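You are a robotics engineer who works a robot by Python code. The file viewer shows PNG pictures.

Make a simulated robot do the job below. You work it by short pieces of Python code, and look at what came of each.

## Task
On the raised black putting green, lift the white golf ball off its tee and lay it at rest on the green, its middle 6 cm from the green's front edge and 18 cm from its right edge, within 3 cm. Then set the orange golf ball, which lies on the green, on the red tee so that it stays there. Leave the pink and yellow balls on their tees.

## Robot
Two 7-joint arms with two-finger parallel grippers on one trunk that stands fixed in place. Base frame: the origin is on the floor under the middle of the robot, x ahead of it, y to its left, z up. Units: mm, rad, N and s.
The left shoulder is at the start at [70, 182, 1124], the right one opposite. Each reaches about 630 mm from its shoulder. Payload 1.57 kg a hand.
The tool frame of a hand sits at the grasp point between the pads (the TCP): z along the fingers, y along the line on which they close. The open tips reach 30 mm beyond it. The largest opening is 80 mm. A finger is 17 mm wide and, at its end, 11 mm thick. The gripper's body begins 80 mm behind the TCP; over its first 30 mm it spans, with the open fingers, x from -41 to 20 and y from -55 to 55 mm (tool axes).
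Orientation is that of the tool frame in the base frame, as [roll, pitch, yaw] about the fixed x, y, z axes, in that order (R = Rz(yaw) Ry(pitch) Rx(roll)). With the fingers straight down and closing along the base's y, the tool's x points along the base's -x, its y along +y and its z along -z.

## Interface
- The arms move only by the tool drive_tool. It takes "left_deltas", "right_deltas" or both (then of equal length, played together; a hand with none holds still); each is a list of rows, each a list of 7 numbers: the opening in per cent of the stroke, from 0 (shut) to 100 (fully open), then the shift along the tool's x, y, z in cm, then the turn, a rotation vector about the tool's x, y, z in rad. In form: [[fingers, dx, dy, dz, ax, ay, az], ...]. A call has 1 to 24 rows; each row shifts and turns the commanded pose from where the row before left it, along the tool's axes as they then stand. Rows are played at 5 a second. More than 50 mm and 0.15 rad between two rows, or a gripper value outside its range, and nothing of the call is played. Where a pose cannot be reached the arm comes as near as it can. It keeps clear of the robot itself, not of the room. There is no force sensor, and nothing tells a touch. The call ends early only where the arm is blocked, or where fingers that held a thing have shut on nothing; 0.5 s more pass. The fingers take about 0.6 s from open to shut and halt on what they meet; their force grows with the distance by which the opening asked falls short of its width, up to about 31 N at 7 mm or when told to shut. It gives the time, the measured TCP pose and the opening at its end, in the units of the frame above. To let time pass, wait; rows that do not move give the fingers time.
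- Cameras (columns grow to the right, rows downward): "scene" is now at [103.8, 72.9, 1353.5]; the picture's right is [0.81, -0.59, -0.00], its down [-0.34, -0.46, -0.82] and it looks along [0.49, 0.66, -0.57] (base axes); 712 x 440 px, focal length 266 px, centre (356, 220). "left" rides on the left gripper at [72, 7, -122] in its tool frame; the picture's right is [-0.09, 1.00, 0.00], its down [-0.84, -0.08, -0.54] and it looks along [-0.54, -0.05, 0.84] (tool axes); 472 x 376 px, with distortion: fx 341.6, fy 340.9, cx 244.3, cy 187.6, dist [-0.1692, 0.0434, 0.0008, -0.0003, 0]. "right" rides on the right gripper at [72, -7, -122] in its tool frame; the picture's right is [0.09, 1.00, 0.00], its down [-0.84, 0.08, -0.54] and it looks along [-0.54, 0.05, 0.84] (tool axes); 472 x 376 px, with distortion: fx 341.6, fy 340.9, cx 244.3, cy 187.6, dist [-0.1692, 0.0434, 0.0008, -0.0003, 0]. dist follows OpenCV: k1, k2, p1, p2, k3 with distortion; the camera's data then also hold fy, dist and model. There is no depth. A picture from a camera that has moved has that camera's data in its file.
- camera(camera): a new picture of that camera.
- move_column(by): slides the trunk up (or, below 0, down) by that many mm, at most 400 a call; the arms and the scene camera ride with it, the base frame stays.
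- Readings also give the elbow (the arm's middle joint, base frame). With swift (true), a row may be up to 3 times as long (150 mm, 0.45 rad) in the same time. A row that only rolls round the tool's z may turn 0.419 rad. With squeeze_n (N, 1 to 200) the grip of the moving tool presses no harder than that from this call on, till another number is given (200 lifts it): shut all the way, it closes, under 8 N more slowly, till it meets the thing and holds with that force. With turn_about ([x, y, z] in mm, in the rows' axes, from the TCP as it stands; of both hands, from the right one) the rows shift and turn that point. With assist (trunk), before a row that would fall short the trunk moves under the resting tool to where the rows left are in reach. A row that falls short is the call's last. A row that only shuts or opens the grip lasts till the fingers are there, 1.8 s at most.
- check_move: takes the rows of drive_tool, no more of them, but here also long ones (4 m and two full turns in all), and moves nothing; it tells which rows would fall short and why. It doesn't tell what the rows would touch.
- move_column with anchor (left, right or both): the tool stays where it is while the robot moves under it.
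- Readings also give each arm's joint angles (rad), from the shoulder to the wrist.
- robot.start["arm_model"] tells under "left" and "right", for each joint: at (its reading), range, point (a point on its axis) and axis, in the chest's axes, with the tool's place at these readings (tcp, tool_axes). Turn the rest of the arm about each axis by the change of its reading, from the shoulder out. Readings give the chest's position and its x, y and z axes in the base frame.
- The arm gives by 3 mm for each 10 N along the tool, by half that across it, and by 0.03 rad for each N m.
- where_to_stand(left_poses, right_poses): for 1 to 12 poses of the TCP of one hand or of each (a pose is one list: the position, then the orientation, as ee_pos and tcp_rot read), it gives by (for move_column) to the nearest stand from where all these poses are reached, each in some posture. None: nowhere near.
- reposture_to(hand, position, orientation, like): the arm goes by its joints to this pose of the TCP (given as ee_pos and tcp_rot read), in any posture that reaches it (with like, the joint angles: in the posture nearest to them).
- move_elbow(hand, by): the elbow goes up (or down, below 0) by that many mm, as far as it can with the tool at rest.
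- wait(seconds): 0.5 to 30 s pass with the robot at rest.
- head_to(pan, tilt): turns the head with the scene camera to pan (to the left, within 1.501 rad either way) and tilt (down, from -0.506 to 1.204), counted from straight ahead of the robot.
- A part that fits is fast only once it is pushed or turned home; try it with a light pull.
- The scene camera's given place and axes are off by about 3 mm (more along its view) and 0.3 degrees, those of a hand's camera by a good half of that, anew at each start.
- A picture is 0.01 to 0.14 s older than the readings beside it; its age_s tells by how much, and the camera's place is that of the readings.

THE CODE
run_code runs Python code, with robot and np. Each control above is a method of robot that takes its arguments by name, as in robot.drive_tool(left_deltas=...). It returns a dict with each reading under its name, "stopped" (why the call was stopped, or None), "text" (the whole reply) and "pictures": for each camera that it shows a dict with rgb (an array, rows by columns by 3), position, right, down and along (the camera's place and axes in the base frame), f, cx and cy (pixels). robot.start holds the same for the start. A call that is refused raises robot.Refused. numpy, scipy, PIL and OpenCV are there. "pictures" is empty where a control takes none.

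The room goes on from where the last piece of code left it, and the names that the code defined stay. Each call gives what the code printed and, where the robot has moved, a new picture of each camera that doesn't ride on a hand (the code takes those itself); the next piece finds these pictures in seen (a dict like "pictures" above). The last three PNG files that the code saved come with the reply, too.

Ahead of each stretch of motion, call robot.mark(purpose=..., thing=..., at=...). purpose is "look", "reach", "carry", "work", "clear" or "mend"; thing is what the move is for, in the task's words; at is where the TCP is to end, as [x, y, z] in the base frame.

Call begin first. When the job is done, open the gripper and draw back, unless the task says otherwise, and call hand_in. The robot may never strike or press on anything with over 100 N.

Request:
begin()

```text
The code runs in /workdir/runs/start0.
time_s: 0.0
left_ee_pos: [178.6, 215.0, 1193.2]
left_tcp_rot: [-3.14, 0.0, -3.14]
left_gripper_width: 79.8
left_joint angles: [0.316, 2.464, 0.571, 1.77, -0.377, 2.009, -2.506]
left_elbow: [32.2, 308.0, 1298.8]
right_ee_pos: [228.2, 27.7, 1181.9]
right_tcp_rot: [3.141, 0.0, -3.141]
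right_gripper_width: 80.1
right_joint angles: [2.421, -0.052, -1.269, 1.19, -0.789, 2.011, -1.578]
right_elbow: [210.1, -147.4, 1288.3]
trunk travel left (down, up): [-762.0, 178.0]
chest position: [1.2, 1.4, 1124.6]
chest axes: [[1.0, 0.0004, -0.0011], [-0.0004, 1.0, -0.0014], [0.0011, 0.0014, 1.0]]
head pan, tilt: [0.935, 0.604]
at 0 s; pictures: scene
```

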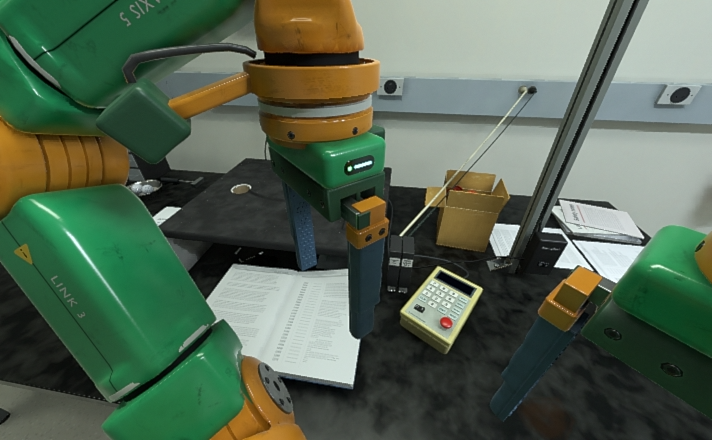

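```python
from PIL import Image
import cv2
print(robot.start.keys())
print(robot.start['arm_model'])
def save(p,name,s=2):
    im=Image.fromarray(p['rgb']); im=im.resize((int(im.width*s),int(im.height*s)),Image.LANCZOS); im.save(name)
P={}
for c in ['scene','left','right']:
    r=robot.camera(camera=c); p=r['pictures'][c]; P[c]=p
    print({k:v for k,v in p.items() if k!='rgb'})
    save(p,c+'.png')
```

```text
dict_keys(['stopped', 'text', 'time_s', 'left_ee_pos', 'left_tcp_rot', 'left_gripper_width', 'left_joint angles', 'left_elbow', 'right_ee_pos', 'right_tcp_rot', 'right_gripper_width', 'right_joint angles', 'right_elbow', 'trunk travel left (down, up)', 'chest position', 'chest axes', 'head pan, tilt', 'pictures', 'arm_model'])
{'left': {'at': [0.31643, 2.46493, 0.57002, 1.77011, -0.37699, 2.0094, -2.50682], 'range': [[-1.15192, 2.96706], [-0.40143, 2.56563], [-2.56563, 2.56563], [0.03491, 2.51327], [-2.86234, 2.86234], [-2.00713, 2.00713], [-3.00197, 3.00197]], 'point': [[68.8, 128.2, 0.1], [68.8, 180.5, 0.1], [52.8, 221.4, 48.7], [31.1, 307.6, 175.1], [75.9, 284.8, 221.4], [175.8, 211.2, 279.7], [175.9, 211.2, 224.7]], 'axis': [[0.0, -1.0, -0.0014], [0.95, -0.0004, 0.3122], [0.2435, -0.6251, -0.7416], [0.6773, 0.6568, -0.3313], [-0.7287, 0.5371, -0.4249], [0.5925, 0.8055, 0.002], [-0.0014, -0.0014, 1.0]], 'slides': [False, False, False, False, False, False, False], 'tcp': [176.1, 211.5, 69.7], 'tool_axes': [[-1.0, -0.0005, -0.0014], [-0.0005, 1.0, 0.0014], [0.0014, 0.0014, -1.0]]}, 'right': {'at': [2.4199, -0.05288, -1.26851, 1.19084, -0.78959, 2.00975, -1.5776], 'range': [[-1.15192, 2.96706], [-0.40143, 2.56563], [-2.56563, 2.56563], [0.03491, 2.51327], [-2.86234, 2.86234], [-2.00713, 2.00713], [-3.00197, 3.00197]], 'point': [[68.8, -131.3, -0.3], [68.8, -183.6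, -0.4], [111.9, -180.2, 48.8], [206.9, -150.9, 167.1], [223.1, -99.4, 208.9], [223.9, 24.6, 267.4], [224.0, 24.7, 212.4]], 'axis': [[0.0, -1.0, -0.0014], [0.7514, 0.0009, -0.6598], [0.6589, 0.0519, 0.7504], [-0.7069, -0.2982, 0.6413], [0.0057, 0.9043, 0.4268], [-1.0, 0.0068, -0.0011], [0.0011, 0.002, -1.0]], 'slides': [False, False, False, False, False, False, False], 'tcp': [224.1, 25.0, 57.4], 'tool_axes': [[-1.0, 0.0, -0.0011], [0.0, 1.0, 0.002], [0.0011, 0.002, -1.0]]}}
{'position': array([ 103.8,   72.9, 1353.5]), 'right': array([ 8.051e-01, -5.931e-01, -1.000e-04]), 'down': array([-0.338 , -0.4587, -0.8218]), 'along': array([ 0.4874,  0.6617, -0.5698]), 'f': 266.1, 'cx': 356.0, 'cy': 220.0, 'age_s': 0.12}
{'position': array([ 107. ,  221.7, 1315.8]), 'right': array([9.010e-02, 9.959e-01, 3.000e-04]), 'down': array([ 0.8372, -0.0759,  0.5416]), 'along': array([ 0.5395, -0.0485, -0.8406]), 'f': 341.6, 'cx': 244.3, 'cy': 187.6, 'fy': 340.9, 'dist': array([-0.1692,  0.0434,  0.0008, -0.0003,  0.    ]), 'model': 'radial', 'age_s': 0.13}
{'position': array([ 154.4,   21.9, 1303.6]), 'right': array([-9.420e-02,  9.955e-01, -4.000e-04]), 'down': array([0.8364, 0.0793, 0.5423]), 'along': array([ 0.54  ,  0.0508, -0.8402]), 'f': 341.6, 'cx': 244.3, 'cy': 187.6, 'fy': 340.9, 'dist': array([-0.1692,  0.0434,  0.0008, -0.0003,  0.    ]), 'model': 'radial', 'age_s': 0.134}
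at 0 s; pictures: scene.png, left.png, right.png
```

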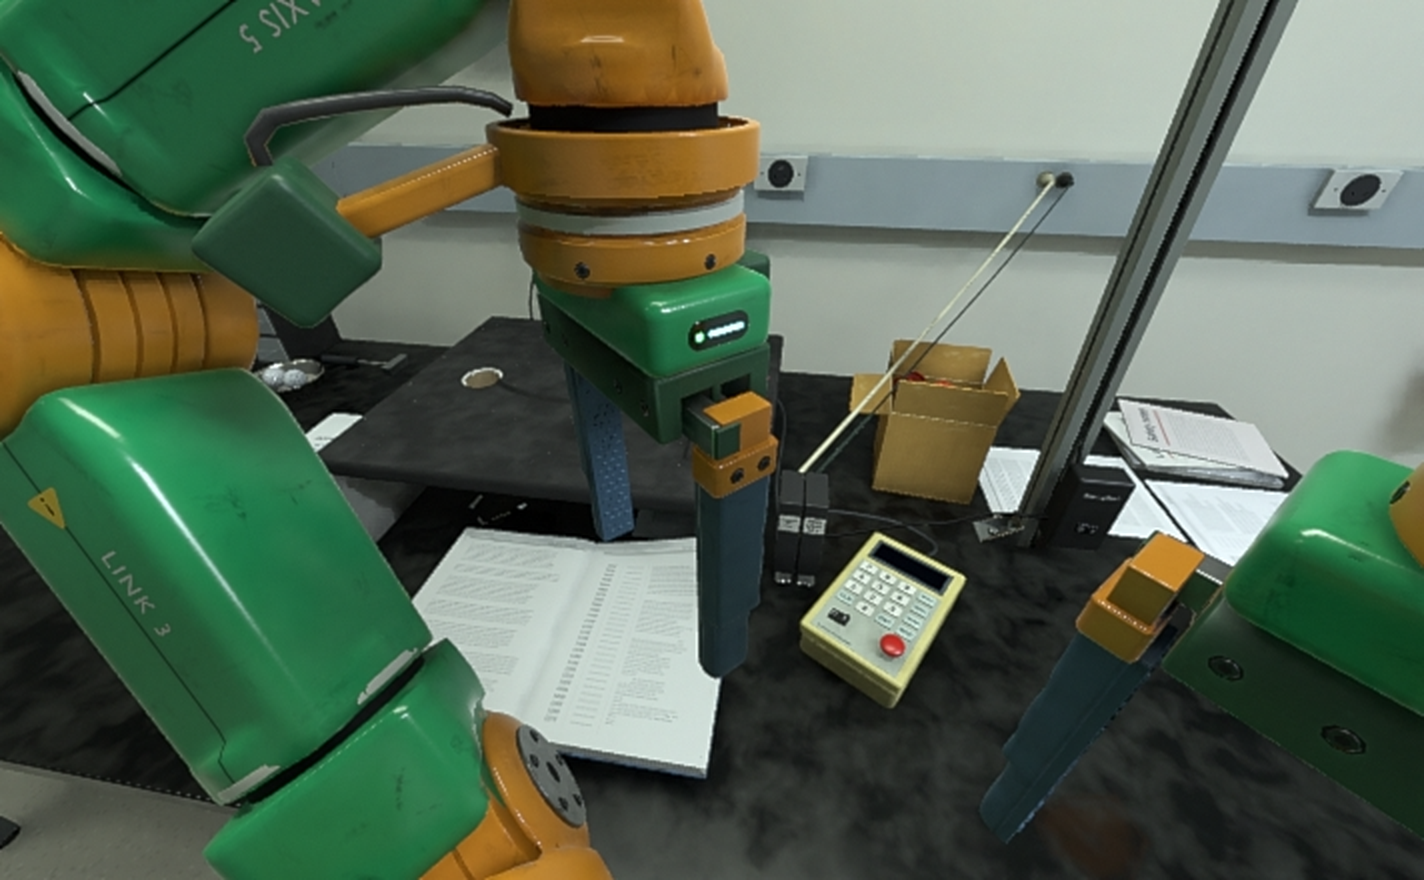

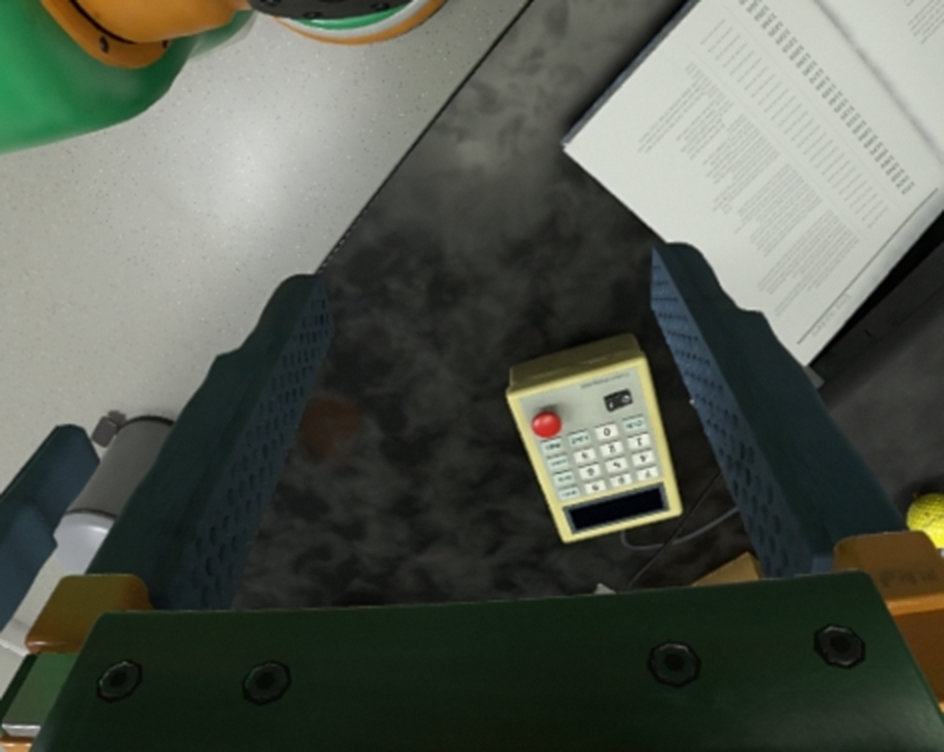

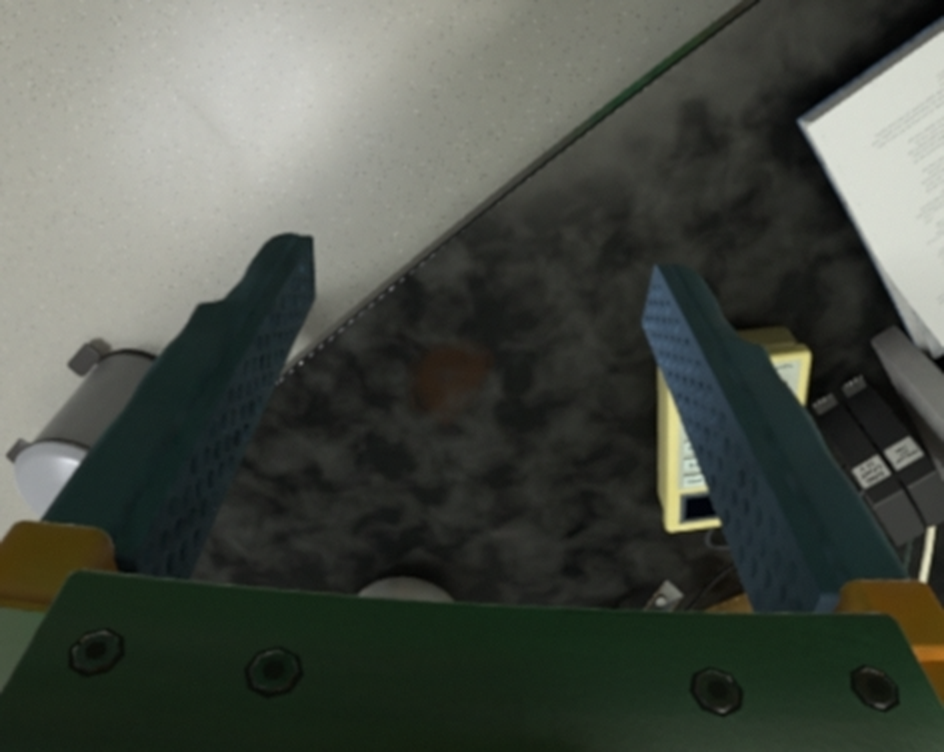

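```python
from scipy.spatial.transform import Rotation as Rot
np.set_printoptions(precision=3,suppress=True,linewidth=150)
def ray(p,u,v):
    if 'dist' in p:
        K=np.array([[p['f'],0,p['cx']],[0,p['fy'],p['cy']],[0,0,1]])
        x,y=cv2.undistortPointsIter(np.array([[[u,v]]],float),K,np.array(p['dist']),None,None,(3,100,1e-9))[0,0]
    else: x,y=(u-p['cx'])/p['f'],(v-p['cy'])/p['f']
    d=x*p['right']+y*p['down']+p['along']; return np.array(p['position']),d/np.linalg.norm(d)
def proj(p,X):
    X=np.atleast_2d(np.array(X,float))-p['position']
    c=np.stack([X@p['right'],X@p['down'],X@p['along']],1)
    if 'dist' in p:
        K=np.array([[p['f'],0,p['cx']],[0,p['fy'],p['cy']],[0,0,1]])
        return cv2.projectPoints(c,np.zeros(3),np.zeros(3),K,np.array(p['dist']))[0][:,0]
    return c[:,:2]/c[:,2:]*p['f']+[p['cx'],p['cy']]
def tri(*rs):
    A=np.zeros((3,3));b=np.zeros(3)
    for o,d in rs:
        M=np.eye(3)-np.outer(d,d);A+=M;b+=M@o
    X=np.linalg.solve(A,b)
    return X,[round(float(np.linalg.norm(np.cross(X-o,d))),1) for o,d in rs]
def onz(p,u,v,z):
    o,d=ray(p,u,v); return o+d*(z-o[2])/d[2]
def crop(p,x0,y0,x1,y1,name,s=6,g=1.0):
    a=p['rgb'][y0:y1,x0:x1].astype(float)/255
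    im=Image.fromarray((a**g*255).astype(np.uint8)).resize(((x1-x0)*s,(y1-y0)*s),Image.BICUBIC); im.save(name)
S,L,R=P['scene'],P['left'],P['right']
print('book',tri(ray(S,353.5,386),ray(L,282.5,74),ray(R,400,61)))
print('btn',tri(ray(S,446,323),ray(L,273,212)))
print('stain',tri(ray(S,545,418),ray(L,165,213),ray(R,225,188)))
print('yellow ray',ray(L,468,260))
for z in (850,900,950,1000):
    print(z,'yellow',onz(L,468,260,z),'FL',onz(S,160,232,z),'BL',onz(S,246,158,z),'BR',onz(S,391,168,z),'front',onz(S,345,250,z))
crop(S,130,130,430,330,'c.png',4,0.6)
```

```text
book (array([238.718, 267.041, 796.18 ]), [3.9, 2.4, 6.3])
btn (array([473.918, 239.76 , 831.093]), [0.1, 0.1])
stain (array([513.96 ,  19.945, 753.545]), [1.7, 1.3, 2.1])
yellow ray (array([ 107. ,  221.7, 1315.8]), array([ 0.638,  0.515, -0.572]))
850 yellow [625.841 641.084 850.   ] FL [  3.52  967.298 850.   ] BL [ 414.38  1422.214  850.   ] BR [915.049 901.352 850.   ] front [419.996 555.163 850.   ]
900 yellow [570.147 596.067 900.   ] FL [ 13.478 878.48  900.   ] BL [ 383.538 1288.221  900.   ] BR [834.488 819.083 900.   ] front [388.596 507.272 900.   ]
950 yellow [514.454 551.049 950.   ] FL [ 23.437 789.662 950.   ] BL [ 352.696 1154.227  950.   ] BR [753.927 736.814 950.   ] front [357.196 459.381 950.   ]
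1000 yellow [ 458.76   506.031 1000.   ] FL [  33.395  700.844 1000.   ] BL [ 321.854 1020.234 1000.   ] BR [ 673.366  654.544 1000.   ] front [ 325.797  411.49  1000.   ]
at 0 s; pictures: c.png
```

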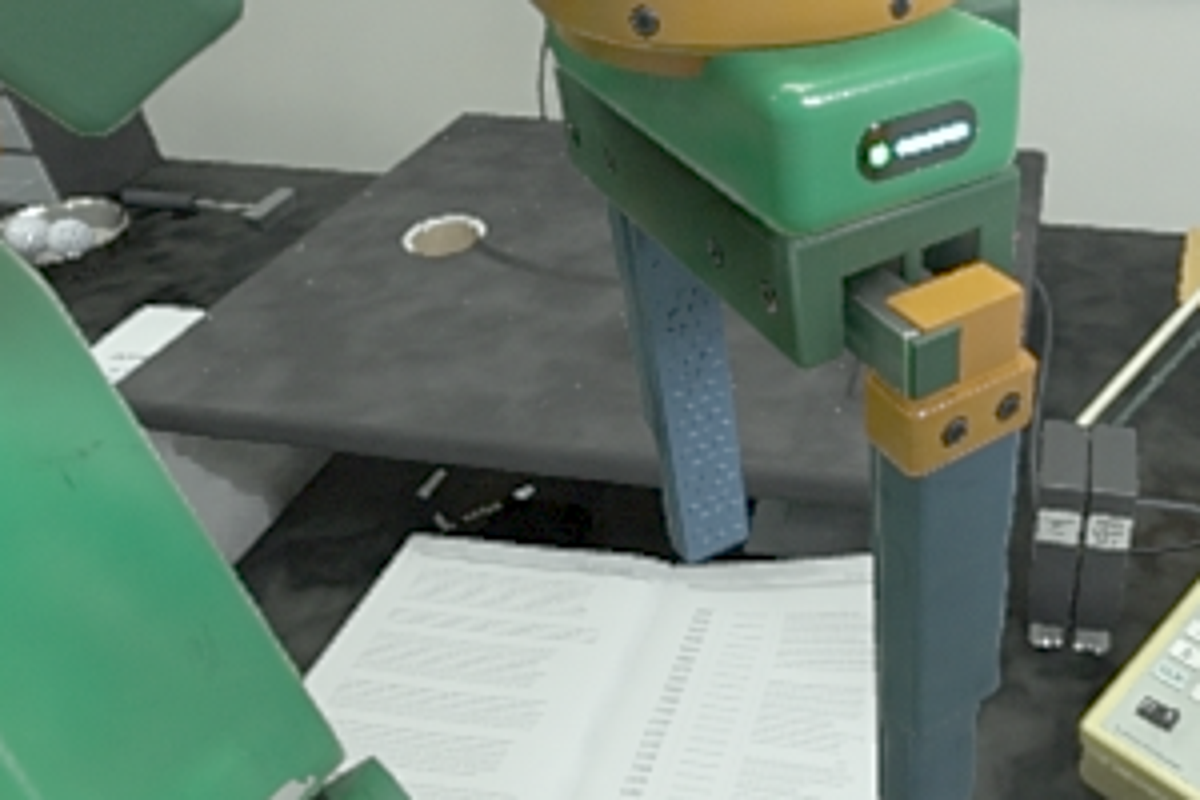

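```python
crop(L,340,80,472,300,'a.png',5,0.5)
crop(R,380,130,472,310,'b.png',6,0.5)
crop(S,330,150,430,310,'c.png',6,0.5)
```

```text
at 0 s; pictures: a.png, b.png, c.png
```

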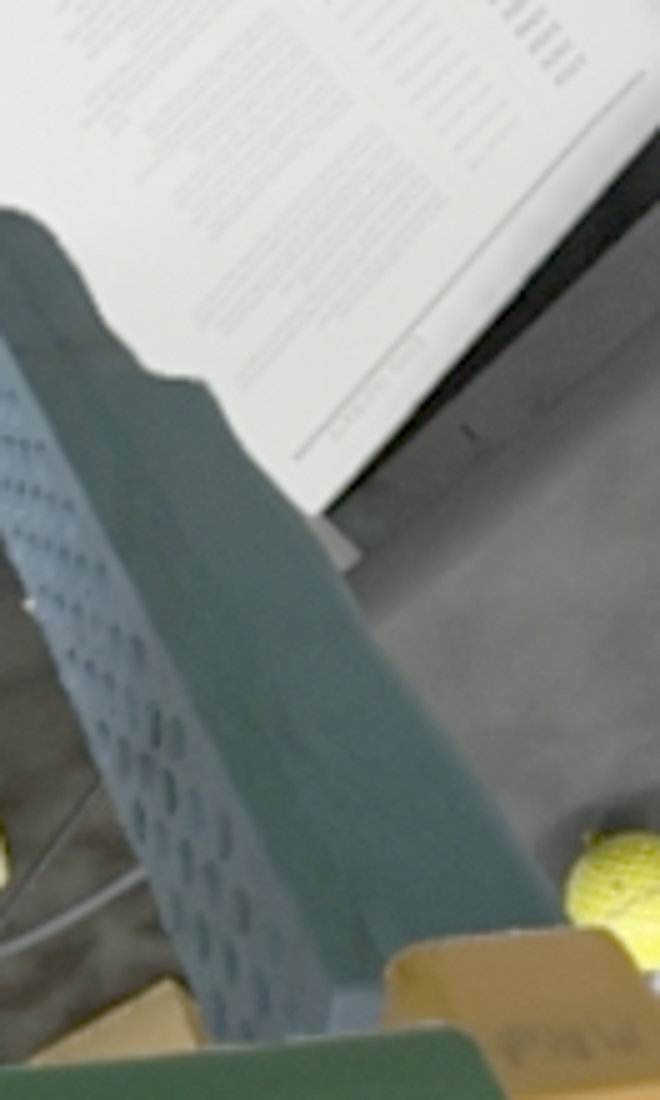

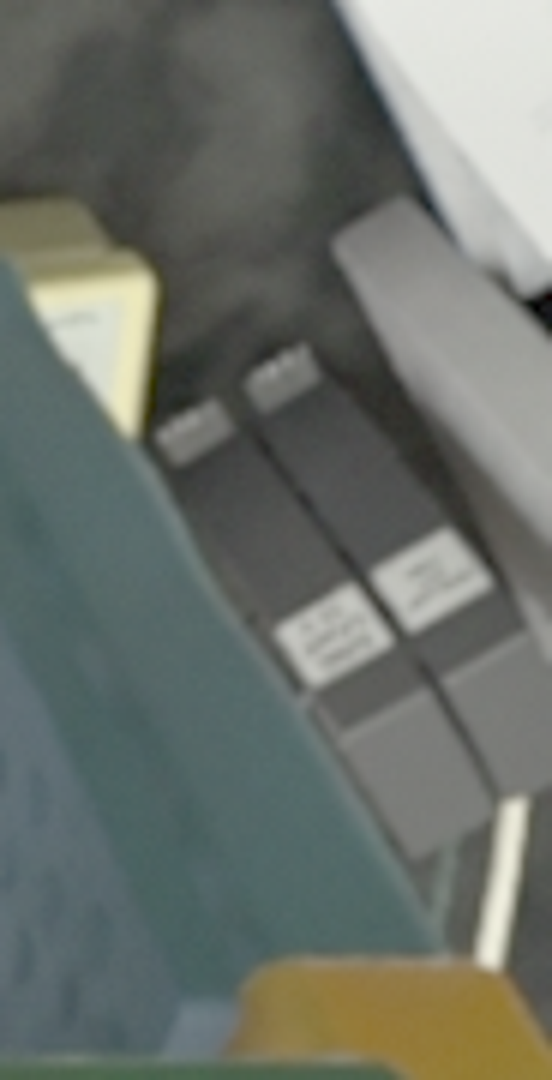

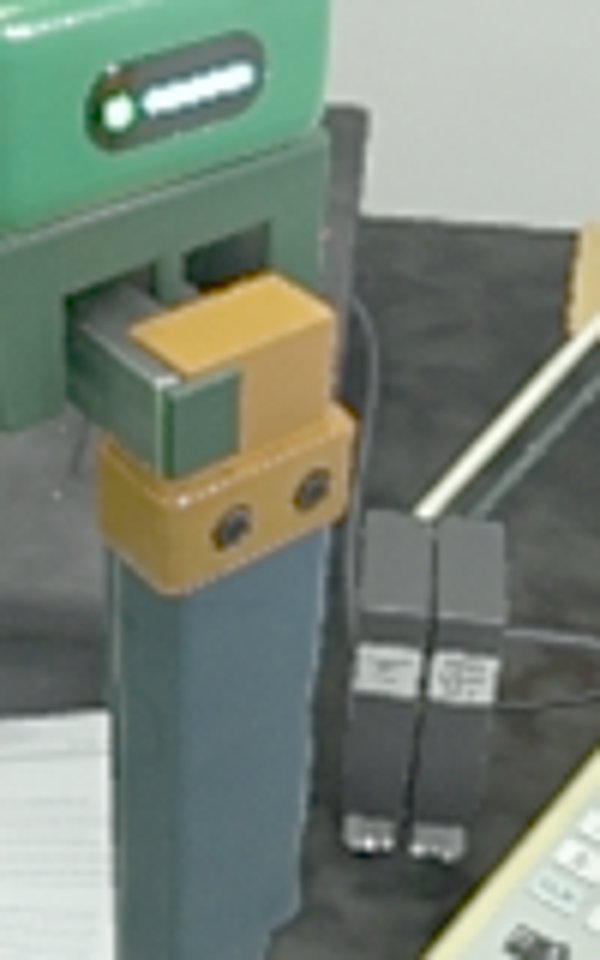

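```python
def plane(p,a,b):
    o,d1=ray(p,*a);_,d2=ray(p,*b);n=np.cross(d1,d2);n/=np.linalg.norm(n);return n,n@o
n,c=plane(S,(165,231),(345,250))
for uv in [(417,205),(472,154)]:
    o,d=ray(L,*uv);print(o+d*(c-n@o)/(n@d))
for z in (900,930,960,990):
    print(z,onz(S,165,231,z),onz(S,345,250,z),'L',onz(L,417,205,z),onz(L,472,154,z))
def ballfit(p,pts,r=21.35):
    D=np.array([ray(p,*q)[1] for q in pts]); a=np.linalg.lstsq(D,np.ones(len(D)),rcond=None)[0]
    ca=1/np.linalg.norm(a); a*=ca; return p['position']+a*r/np.sqrt(1-ca*ca)
print(ballfit(L,[(340+x/5-.5,80+y/5-.5) for x,y in [(567,900),(585,850),(620,832),(658,835),(570,920),(655,972)]]))
```

```text
[431.181 465.234 899.291]
[312.298 493.068 957.418]
900 [ 25.335 875.522 900.   ] [388.596 507.272 900.   ] L [430.629 464.819 900.   ] [345.19  536.545 900.   ]
930 [ 30.525 822.427 930.   ] [369.756 478.537 930.   ] L [407.279 447.278 930.   ] [328.004 513.829 930.   ]
960 [ 35.716 769.331 960.   ] [350.916 449.802 960.   ] L [383.929 429.737 960.   ] [310.819 491.113 960.   ]
990 [ 40.907 716.236 990.   ] [332.077 421.068 990.   ] L [360.579 412.196 990.   ] [293.633 468.397 990.   ]
[486.53 527.82 974.4 ]
at 0 s; pictures: none, as the robot has not moved
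```

```python
from scipy.optimize import least_squares
AM=robot.start['arm_model']['left']
at=np.array(AM['at']);rng=np.array(AM['range']);pts=np.array(AM['point']);axs=np.array(AM['axis']);axs/=np.linalg.norm(axs,axis=1)[:,None]
last=robot.start
def fk(q,chest=None):
    Rm=np.eye(3);t=np.zeros(3);J=[]
    for i in range(7):
        J.append(Rm@pts[i]+t)
        Ri=Rot.from_rotvec(axs[i]*(q[i]-at[i])).as_matrix()
        t=Rm@(pts[i]-Ri@pts[i])+t;Rm=Rm@Ri
    C=np.array(last['chest axes']).T;c=np.array(last['chest position'],float)
    if chest is not None:c[2]=chest
    return C@(Rm@np.array(AM['tcp'])+t)+c,C@Rm@np.array(AM['tool_axes']).T,np.array(J)@C.T+c
def ori(az,tilt,roll=0):
    a,t=np.radians([az,tilt]);h=np.array([np.cos(a),np.sin(a),0]);up=np.array([0,0,1.])
    z=np.sin(t)*h-np.cos(t)*up;x=np.cos(t)*h+np.sin(t)*up
    return np.stack([x,np.cross(z,x),z],1)@Rot.from_euler('z',roll,degrees=True).as_matrix()
def rpy(M):return Rot.from_matrix(M).as_euler('xyz').tolist()
def ik(p,M,q0,chest=None):
    def f(q):
        a,b,_=fk(q,chest);return np.r_[(a-p),200*Rot.from_matrix(M.T@b).as_rotvec(),0.3*(q-q0)]
    s=least_squares(f,np.clip(q0,rng[:,0]+1e-3,rng[:,1]-1e-3),bounds=(rng[:,0],rng[:,1]));return s.x,np.linalg.norm(s.fun[:6])
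def pose(r=None):
    r=r or last;return np.array(r['left_ee_pos']),Rot.from_euler('xyz',r['left_tcp_rot']).as_matrix()
q0=np.array(last['left_joint angles']);print(fk(q0))
def rows_to(p0,M0,p1,M1,g,step=40,ang=0.14,n=None):
    rv=Rot.from_matrix(M0.T@M1).as_rotvec()
    n=n or int(max(1,np.ceil(np.linalg.norm(p1-p0)/step),np.ceil(np.linalg.norm(rv)/ang)))
    out=[];M=M0
    for i in range(n):
        out.append([g,*(M.T@(p1-p0)/n/10),*(rv/n)]);M=M@Rot.from_rotvec(rv/n).as_matrix()
    return [[float(x) for x in r] for r in out]
for uv in [(285,180),(330,215),(350,240),(380,230),(380,180),(300,165)]:print(uv,onz(S,*uv,960))
rs=np.random.RandomState(0)
for p,M in [(np.array([290,500,1100.]),ori(40,60)),(np.array([290,500,1100.]),ori(40,60,180)),(np.array([450,570,975.]),ori(45,55))]:
    print(robot.where_to_stand(left_poses=[[*p,*rpy(M)]])['text'])
    for k in range(6):
        q,e=ik(p,M,q0 if k==0 else rs.uniform(rng[:,0],rng[:,1]));print(q,round(e,1),fk(q)[2][3],fk(q)[2][5])
```

```text
(array([ 177.391,  212.953, 1193.828]), array([[-1.   , -0.001,  0.001],
       [-0.001,  1.   , -0.001],
       [-0.001, -0.001, -1.   ]]), array([[  69.949,  129.628, 1124.445],
       [  69.928,  181.928, 1124.372],
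       [  53.998,  222.937, 1172.903],
       [  32.467,  309.409, 1299.146],
       [  77.293,  286.681, 1345.456],
       [ 177.199,  213.147, 1403.828],
       [ 177.271,  213.017, 1348.828]]))
(285, 180) [388.972 856.742 960.   ]
(330, 215) [398.446 589.856 960.   ]
(350, 240) [380.339 472.028 960.   ]
(380, 230) [462.331 460.031 960.   ]
(380, 180) [642.386 669.978 960.   ]
(300, 165) [485.402 940.073 960.   ]
by: 0.0
[-0.602  2.566 -0.565  2.513 -2.862  1.637 -3.002] 139.3 [ 185.424  310.917 1259.334] [ 186.703  290.508 1057.469]
[ 1.196  2.308 -1.017  2.197 -1.99   0.869  0.944] 0.0 [ -49.424  356.287 1183.879] [ 150.572  383.222 1204.992]
[ 2.967  2.325 -1.712  2.087  0.951 -1.634  3.002] 56.4 [ 49.918 356.2   992.502] [ 108.731  424.189 1174.405]
[-1.152  0.796  1.003  2.453  2.862  0.986  1.432] 109.6 [ -52.649  351.102 1056.799] [ 149.624  335.845 1061.226]
[ 0.475  0.73   1.023  2.202  0.415 -2.007  3.002] 10.5 [148.867 341.814 996.275] [ 150.097  386.502 1194.196]
[ 0.217  0.893  1.065  2.198  0.625 -1.956 -3.002] 0.0 [ 106.551  364.381 1007.876] [ 150.685  383.13  1205.035]
by: 0.0
[ 1.091  2.354 -0.991  2.197 -1.985  0.786 -2.147] 0.0 [ -49.405  349.837 1200.23 ] [ 150.695  383.105 1205.025]
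[ 0.333  0.85   1.027  2.198  0.552 -2.007  0.057] 0.0 [ 123.147  358.696 1005.532] [ 150.8    383.021 1205.068]
[ 1.836  0.097  1.282  2.198 -0.888 -1.66  -1.565] 0.0 [ 276.079  224.575 1187.02 ] [ 150.721  383.105 1205.059]
[ 0.693  2.566 -0.962  2.197 -2.068  0.425 -1.839] 0.0 [ -30.941  316.158 1265.798] [ 150.706  383.109 1205.04 ]
[ 1.38   0.286  1.075  2.198 -0.552 -2.007 -1.163] 0.0 [ 272.28   262.468 1096.214] [ 150.747  383.094 1205.078]
[-0.031  0.966  1.165  2.198 -2.395  1.844 -2.858] 0.0 [  75.335  373.261 1016.837] [ 150.684  383.074 1204.973]
by: 0.0
[-1.152  2.566 -0.555  0.889 -2.862 -0.157 -3.002] 41.4 [ 238.995  310.784 1179.078] [ 361.544  452.441 1101.085]
[ 2.169  0.595  2.566  1.199 -0.811 -0.148  0.958] 0.0 [ 224.276  314.572 1206.974] [ 328.226  448.445 1095.418]
[ 1.149  1.358 -1.166  1.198 -2.357  0.803  0.917] 0.0 [ 133.865  391.088 1105.188] [ 328.237  448.473 1095.436]
[ 0.57   1.026 -0.011  1.198 -2.689  1.047  0.496] 0.0 [ 149.818  368.638 1040.954] [ 328.231  448.456 1095.413]
[ 2.036  0.446  2.518  1.134 -2.862  0.032 -3.002] 30.4 [ 249.172  287.99  1194.114] [ 358.403  424.743 1091.474]
[ 1.553  0.229  1.692  1.199  2.326  0.77  -1.025] 0.0 [ 277.554  253.226 1118.073] [ 328.287  448.363 1095.378]
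at 0 s; pictures: scene
```

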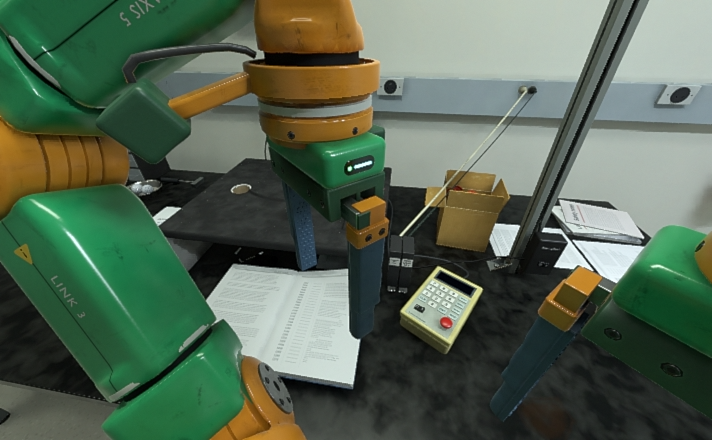

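```python
p0,M0=pose()
camT=dict(pos=M0.T@(L['position']-p0),right=M0.T@L['right'],down=M0.T@L['down'],along=M0.T@L['along'])
def vcam(p,M):
    d={k:v for k,v in L.items() if k!='rgb'};d['position']=p+M@camT['pos']
    for k in('right','down','along'):d[k]=M@camT[k]
    return d
T=np.array([[487,528,974],[400,590,950],[390,470,925],[420,430,925],[450,650,974],[520,600,974],[330,600,925]])
print(proj(S,T).round().tolist())
for p,M in [(np.array([270,510,1080.]),ori(35,60)),(np.array([290,520,1090.]),ori(30,62)),(np.array([290,500,1090.]),ori(40,62))]:
    q,e=ik(p,M,np.array([1.196,2.308,-1.017,2.197,-1.99,0.869,0.944]));print(q,e)
    print(' scene: tcp,body,wrist,cam',proj(S,[p,p-M[:,2]*95+M[:,1]*55,p-210*M[:,2],vcam(p,M)['position']]).round().tolist())
    print(' hand',proj(vcam(p,M),T).round().tolist())
for s in np.linspace(0,1,9):
    a,b,J=fk(q0+(q-q0)*s);print(a,J[3],J[5],vcam(a,b)['position'])
```

```text
[[371.0, 210.0], [331.0, 218.0], [354.0, 250.0], [374.0, 254.0], [334.0, 196.0], [364.0, 196.0], [307.0, 233.0]]
[ 1.272  2.42  -1.202  2.162 -1.872  0.655  0.684] 0.0007053798696248137
 scene: tcp,body,wrist,cam [[293.0, 204.0], [293.0, 210.0], [206.0, 204.0], [262.0, 157.0]]
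 hand [[356.0, 51.0], [256.0, 102.0], [363.0, 176.0], [413.0, 171.0], [231.0, 34.0], [305.0, 12.0], [211.0, 165.0]]
[ 1.313  2.33  -1.2    2.026 -1.735  0.625  0.458] 0.0013392302092648733
 scene: tcp,body,wrist,cam [[299.0, 194.0], [295.0, 200.0], [208.0, 192.0], [266.0, 148.0]]
 hand [[339.0, 77.0], [244.0, 135.0], [355.0, 202.0], [405.0, 192.0], [213.0, 67.0], [285.0, 39.0], [203.0, 201.0]]
[ 1.244  2.315 -1.112  2.243 -2.117  0.832  1.018] 0.0003198269213182698
 scene: tcp,body,wrist,cam [[303.0, 198.0], [312.0, 204.0], [233.0, 203.0], [279.0, 153.0]]
 hand [[353.0, 80.0], [251.0, 125.0], [350.0, 206.0], [402.0, 205.0], [232.0, 56.0], [308.0, 37.0], [202.0, 183.0]]
[ 177.391  212.953 1193.828] [  32.467  309.409 1299.146] [ 177.199  213.147 1403.828] [ 105.688  219.635 1316.369]
[ 212.741  257.26  1182.461] [  16.536  315.907 1289.895] [ 177.679  242.521 1388.988] [ 132.12   211.406 1290.164]
[ 237.272  310.855 1173.541] [   1.613  322.521 1278.528] [ 175.47   272.863 1370.614] [ 175.199  224.805 1268.119]
[ 251.088  366.371 1164.918] [ -12.041  329.083 1265.163] [ 171.139  302.224 1348.204] [ 218.218  260.619 1254.016]
[ 257.306  417.388 1154.869] [ -24.166  335.434 1249.976] [ 165.532  328.783 1321.683] [ 248.62   309.656 1247.178]
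[ 260.525  459.077 1142.364] [ -34.522  341.423 1233.199] [ 159.609  350.96  1291.451] [ 262.002  359.626 1243.901]
[ 265.264  488.126 1127.068] [ -42.901  346.923 1215.125] [ 154.273  367.52  1258.352] [ 260.705  401.154 1239.395]
[ 274.719  502.292 1109.295] [ -49.145  351.829 1196.09 ] [ 150.223  377.637 1223.586] [ 250.326  430.181 1229.326]
[ 290.  500. 1090.] [ -53.155  356.063 1176.464] [ 147.852  380.937 1188.581] [ 237.069  446.946 1210.772]
at 0 s; pictures: none, as the robot has not moved
```

```python
p=np.array([290,525,1090.]);M=ori(32,62)
q,e=ik(p,M,np.array([1.313,2.33,-1.2,2.026,-1.735,0.625,0.458]))
robot.mark(purpose='reach',thing='white golf ball',at=p.tolist())
last=robot.reposture_to(hand='left',position=p.tolist(),orientation=rpy(M),like=q.tolist())
print(last['text'])
def snap(c,s=2):
    p=robot.camera(camera=c)['pictures'][c];save(p,c+'.png',s);return p
L1=snap('left');S1=snap('scene')
```

```text
time_s: 3.6
left_ee_pos: [290.6, 524.6, 1090.3]
left_tcp_rot: [-3.14, -1.078, 0.558]
left_gripper_width: 79.8
left_joint angles: [1.292, 2.328, -1.185, 2.039, -1.796, 0.637, 0.543]
left_elbow: [-55.4, 354.2, 1168.8]
right_ee_pos: [228.1, 27.4, 1182.1]
right_tcp_rot: [-3.14, 0.0, -3.141]
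right_gripper_width: 80.1
right_joint angles: [2.417, -0.047, -1.269, 1.197, -0.789, 2.009, -1.576]
right_elbow: [210.6, -151.1, 1291.6]
trunk travel left (down, up): [-762.0, 178.0]
chest position: [-0.1, 1.5, 1125.0]
chest axes: [[1.0, 0.0, -0.0008], [0.0, 1.0, -0.0022], [0.0008, 0.0022, 1.0]]
head pan, tilt: [0.935, 0.604]
at 4 s; pictures: scene, left.png, scene.png
```

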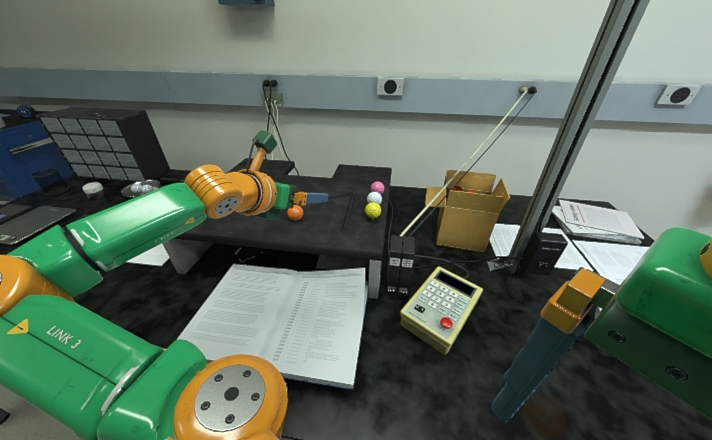

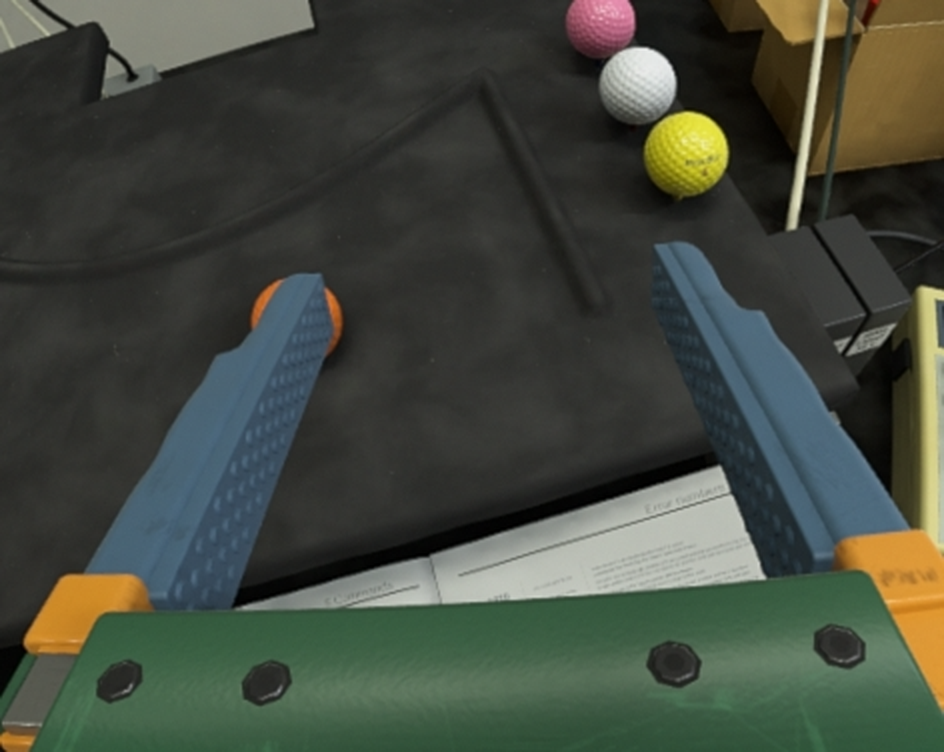

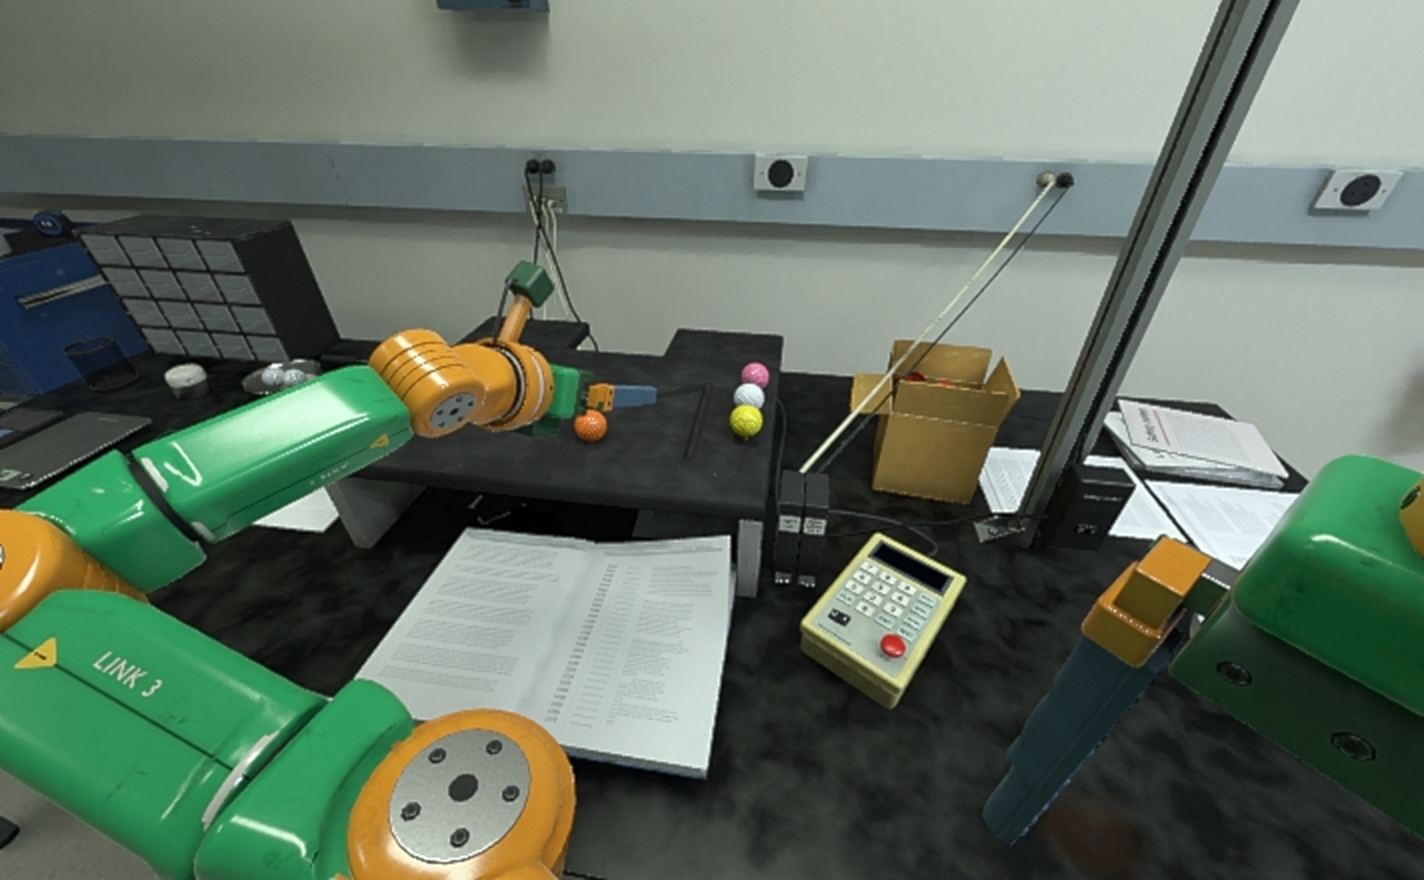

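```python
crop(L1,260,0,400,120,'a.png',8,0.6)
crop(S1,280,160,410,280,'b.png',8,0.55)
crop(L1,0,0,472,330,'c.png',3,0.5)
```

```text
at 4 s; pictures: a.png, b.png, c.png
```

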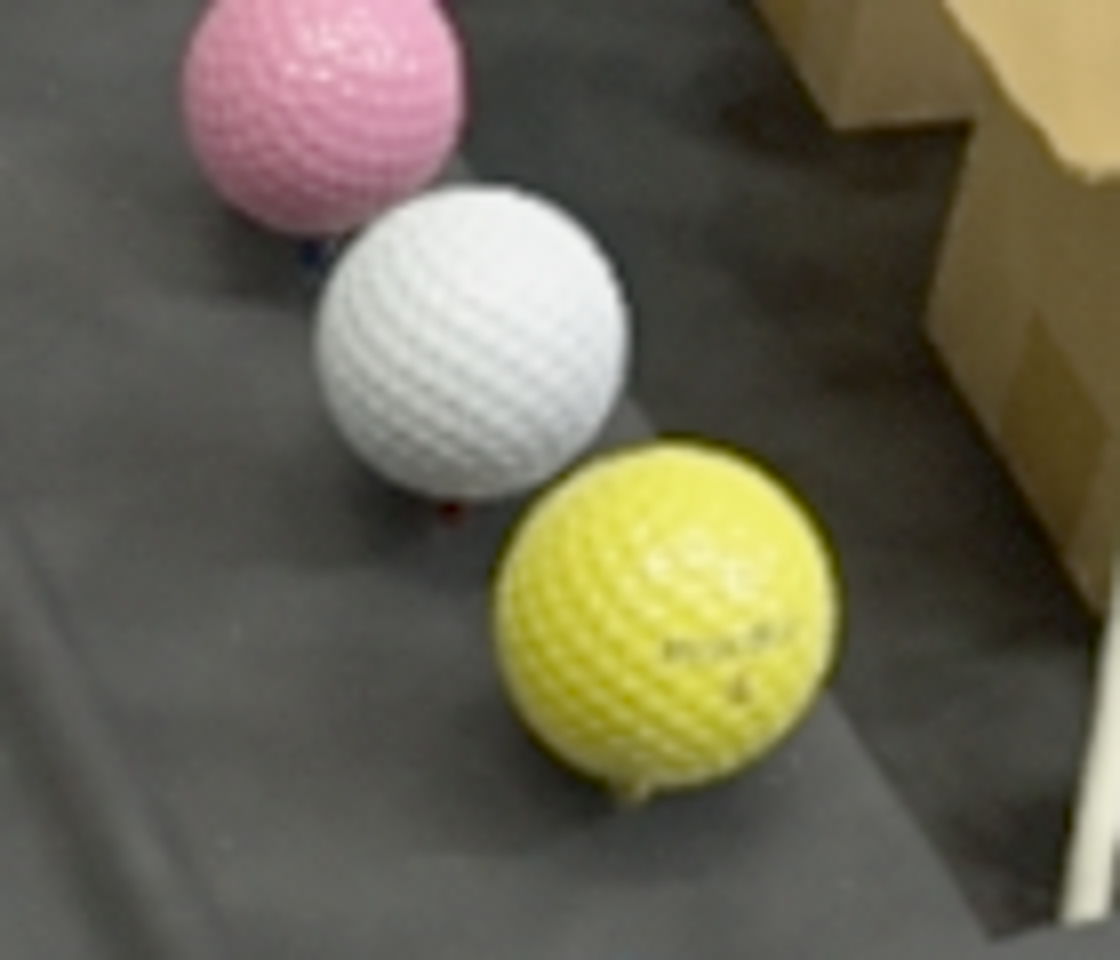

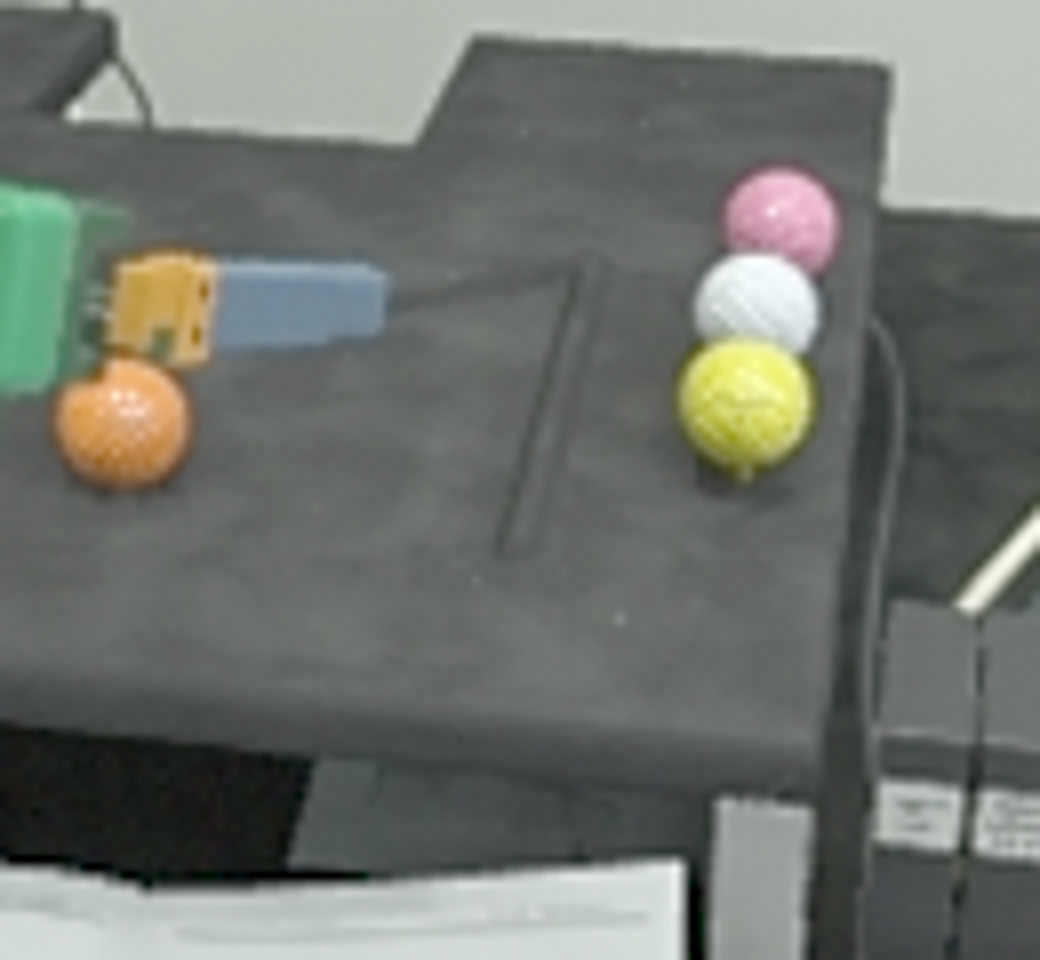

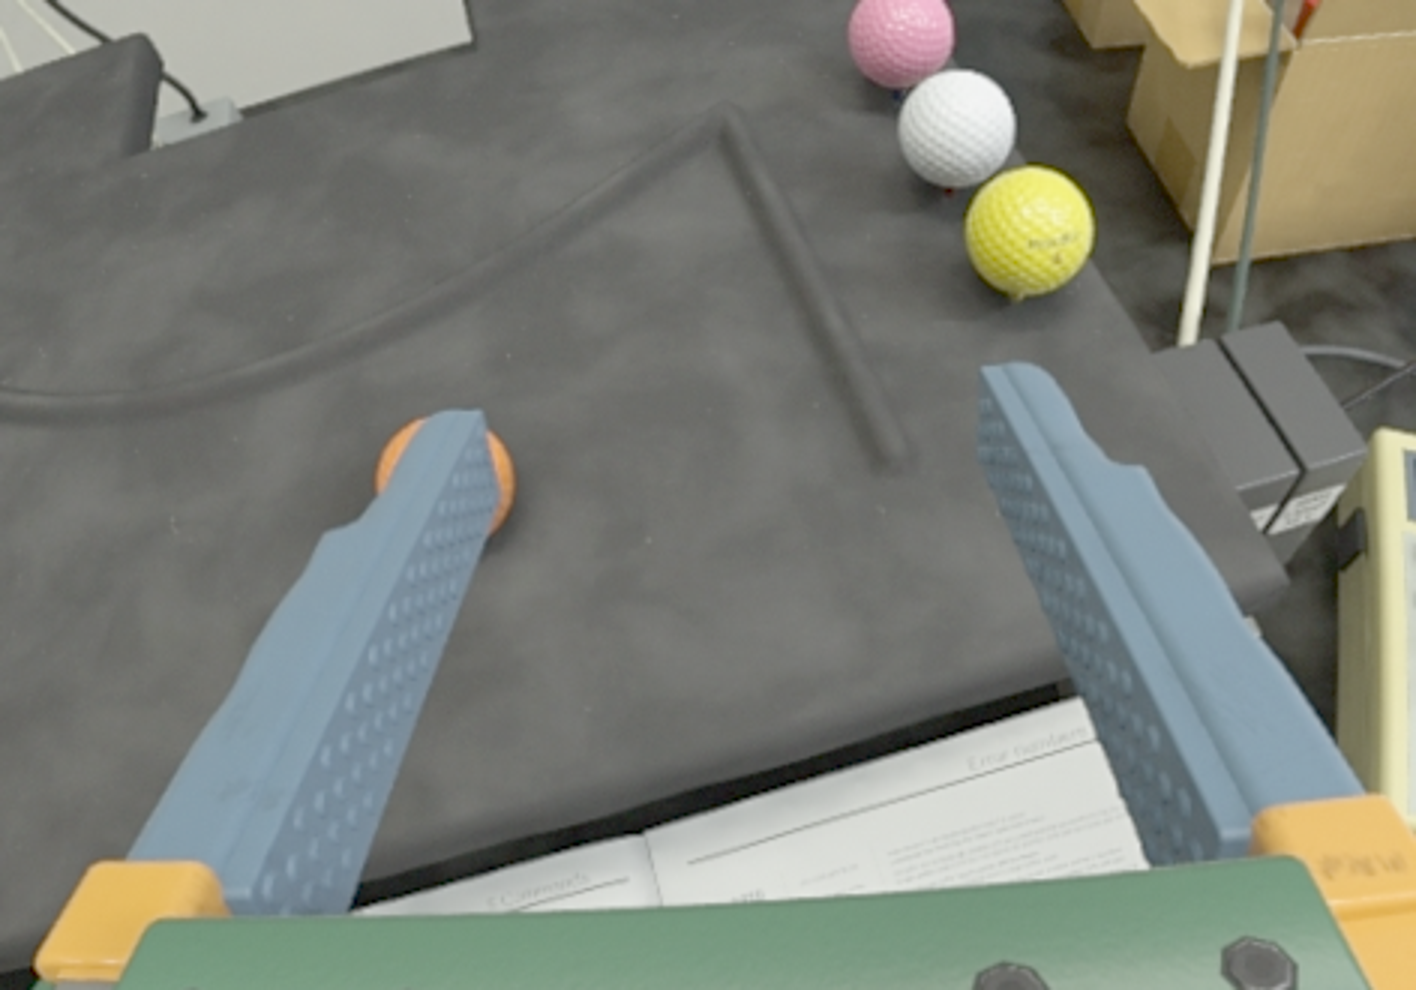

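```python
from scipy.ndimage import map_coordinates,gaussian_filter1d
def outline(p,u,v,r,angs=None,w=0.22):
    img=p['rgb'].astype(float);out=[]
    g=img@np.array([.3,.59,.11])
    for a in np.radians(np.arange(0,360,4) if angs is None else angs):
        rr=np.arange(r*(1-w),r*(1+w),0.1);xs=u+rr*np.cos(a);ys=v+rr*np.sin(a)
        if xs.min()<0 or ys.min()<0 or xs.max()>img.shape[1]-1 or ys.max()>img.shape[0]-1:continue
        s=map_coordinates(g,[ys,xs],order=3);d=np.gradient(gaussian_filter1d(s,3));i=np.argmin(d)
        if 1<i<len(rr)-2:out.append((xs[i],ys[i]))
    return np.array(out)
def cone(p,pts):
    D=np.array([ray(p,*q)[1] for q in pts]);a0=D.mean(0);a0/=np.linalg.norm(a0)
    def ax(x):
        a=a0+x[0]*p['right']+x[1]*p['down'];return a/np.linalg.norm(a)
    f=lambda x:(np.arccos(np.clip(D@ax(x),-1,1))-x[2])*p['f']
    s=least_squares(f,[0,0,np.median(np.arccos(np.clip(D@a0,-1,1)))]);s=least_squares(f,s.x,loss='cauchy',f_scale=0.25)
    return (np.array(p['position']),ax(s.x)),s.x[2],np.median(abs(s.fun))
B={}
for nm,l,s,an in [('yellow',(342.6,76.5,21),(372.7,210,8),None),('white',(318.5,42.4,19.5),(374,198,7.7),None),('pink',(300,11.5,17.5),(377,187.3,7),None),('orange',(148,160.5,23),(295,212.6,8.3),np.r_[170:245:3,-40:45:3])]:
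    r1,a1,e1=cone(L1,outline(L1,*l,angs=an));r2,a2,e2=cone(S1,outline(S1,*s))
    X,e=tri(r1,r2);B[nm]=dict(X=X,rs=[r1,r2],a=[a1,a2])
    print(nm,X,e,'radius',np.linalg.norm(X-r1[0])*np.sin(a1),np.linalg.norm(X-r2[0])*np.sin(a2),e1,e2,'by size',r1[0]+r1[1]*21.35/np.sin(a1))
print('corner',tri(ray(L1,1287/3,579/3),ray(S1,280+818/8,160+745/8)))
print('speck',tri(ray(L1,649/3,540/3),ray(S1,280+477/8,160+579/8)))
print('ridge top',tri(ray(L1,727/3,108/3),ray(S1,280+590/8,160+260/8)))
print('ridge end',tri(ray(L1,893/3,462/3),ray(S1,280+520/8,160+552/8)))
print('ytee',tri(ray(L1,260+630/8-.5,795/8-.5),ray(S1,280+743/8-.5,160+478/8-.5)))
```

```text
yellow [502.518 539.646 961.717] [1.4, 1.4] radius 21.459581143366144 21.653516657255143 0.08686880365850808 0.08261863862367924 by size [500.221 539.282 961.988]
white [543.511 583.347 961.906] [1.6, 1.6] radius 21.435346083747124 21.660464290268838 0.06733492630652357 0.11731854498255481 by size [541.301 582.806 961.638]
pink [592.817 628.168 961.85 ] [2.0, 2.0] radius 21.425272629772532 21.25194695680282 0.10314779854403966 0.11760159233574849 by size [590.48  627.41  961.046]
orange [328.246 660.051 958.625] [1.4, 1.4] radius 20.665730608623157 20.950171022195608 0.06894493087833167 0.1092991235196561 by size [330.074 666.382 949.98 ]
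corner (array([432.586, 417.933, 928.618]), [2.4, 2.4])
speck (array([412.297, 627.051, 859.681]), [32.5, 32.5])
ridge top (array([545.73 , 686.348, 936.666]), [0.8, 0.8])
ridge end (array([414.743, 547.786, 930.014]), [2.2, 2.2])
ytee (array([501.86 , 538.936, 930.548]), [2.1, 2.1])
at 4 s; pictures: none, as the robot has not moved
```

```python
q1=np.array(last['left_joint angles']);a,b,J=fk(q1);print(a,last['left_ee_pos'],J[1],J[5])
for q4 in (0.035,0.1,0.2,0.3,0.4,0.5,0.6,0.8):
    q=q1.copy();q[3]=q4;J=fk(q)[2];print(q4,np.linalg.norm(J[5]-J[1]))
W=np.array([542.5,583,962.])
for d in (0,10,15,20):
    o=[]
    for tilt in (54,57,60,63,66,69,72,76):
        M=ori(46,tilt);p=W-d*M[:,2];w=p-210*M[:,2]
        o.append((tilt,round(float(np.linalg.norm((w-J[1])[:2]))),robot.where_to_stand(left_poses=[[*p,*rpy(M)]]).get('by')))
    print(d,o)
```

```text
[ 288.387  522.172 1091.359] [290.6, 524.6, 1090.3] [  68.761  182.    1124.68 ] [ 130.818  424.31  1189.824]
0.035 420.79003262981644
0.1 421.7809158908882
0.2 422.43664270167443
0.3 422.03813824060467
0.4 420.5864024537837
0.5 418.0850802406563
0.6 414.54045283854225
0.8 404.35949399963704
0 [(54, 452, None), (57, 446, None), (60, 440, None), (63, 435, None), (66, 430, None), (69, 426, None), (72, 422, None), (76, 418, None)]
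10 [(54, 444, None), (57, 437, None), (60, 432, None), (63, 426, None), (66, 421, None), (69, 417, None), (72, 413, None), (76, 409, None)]
15 [(54, 440, None), (57, 433, None), (60, 427, None), (63, 422, None), (66, 417, None), (69, 412, None), (72, 408, None), (76, 404, None)]
20 [(54, 436, None), (57, 429, None), (60, 423, None), (63, 417, None), (66, 412, None), (69, 408, None), (72, 404, -100.0), (76, 399, -100.0)]
at 4 s; pictures: scene
```

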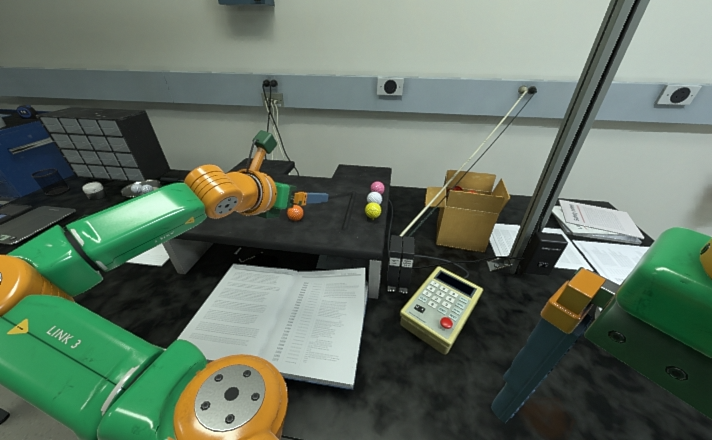

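```python
p0,M0=pose()
def chk(p,M):
    r=robot.check_move(left_deltas=rows_to(p0,M0,p,M,80,n=12));return r
for d,tilt in [(20,72),(20,66),(20,63),(20,60),(10,66)]:
    M=ori(46,tilt);p=W-d*M[:,2];w=p-210*M[:,2];p=p+[0,0,1125-w[2]]
    r=chk(p,M);print(d,tilt,r['text'])
print({k:v for k,v in r.items() if k!='pictures'})
```

```text
20 72 every row is in reach
20 66 every row is in reach
20 63 every row is in reach
20 60 every row is in reach
10 66 every row is in reach
{'stopped': None, 'text': 'every row is in reach', 'every row is in reach': ''}
at 4 s; pictures: scene
```

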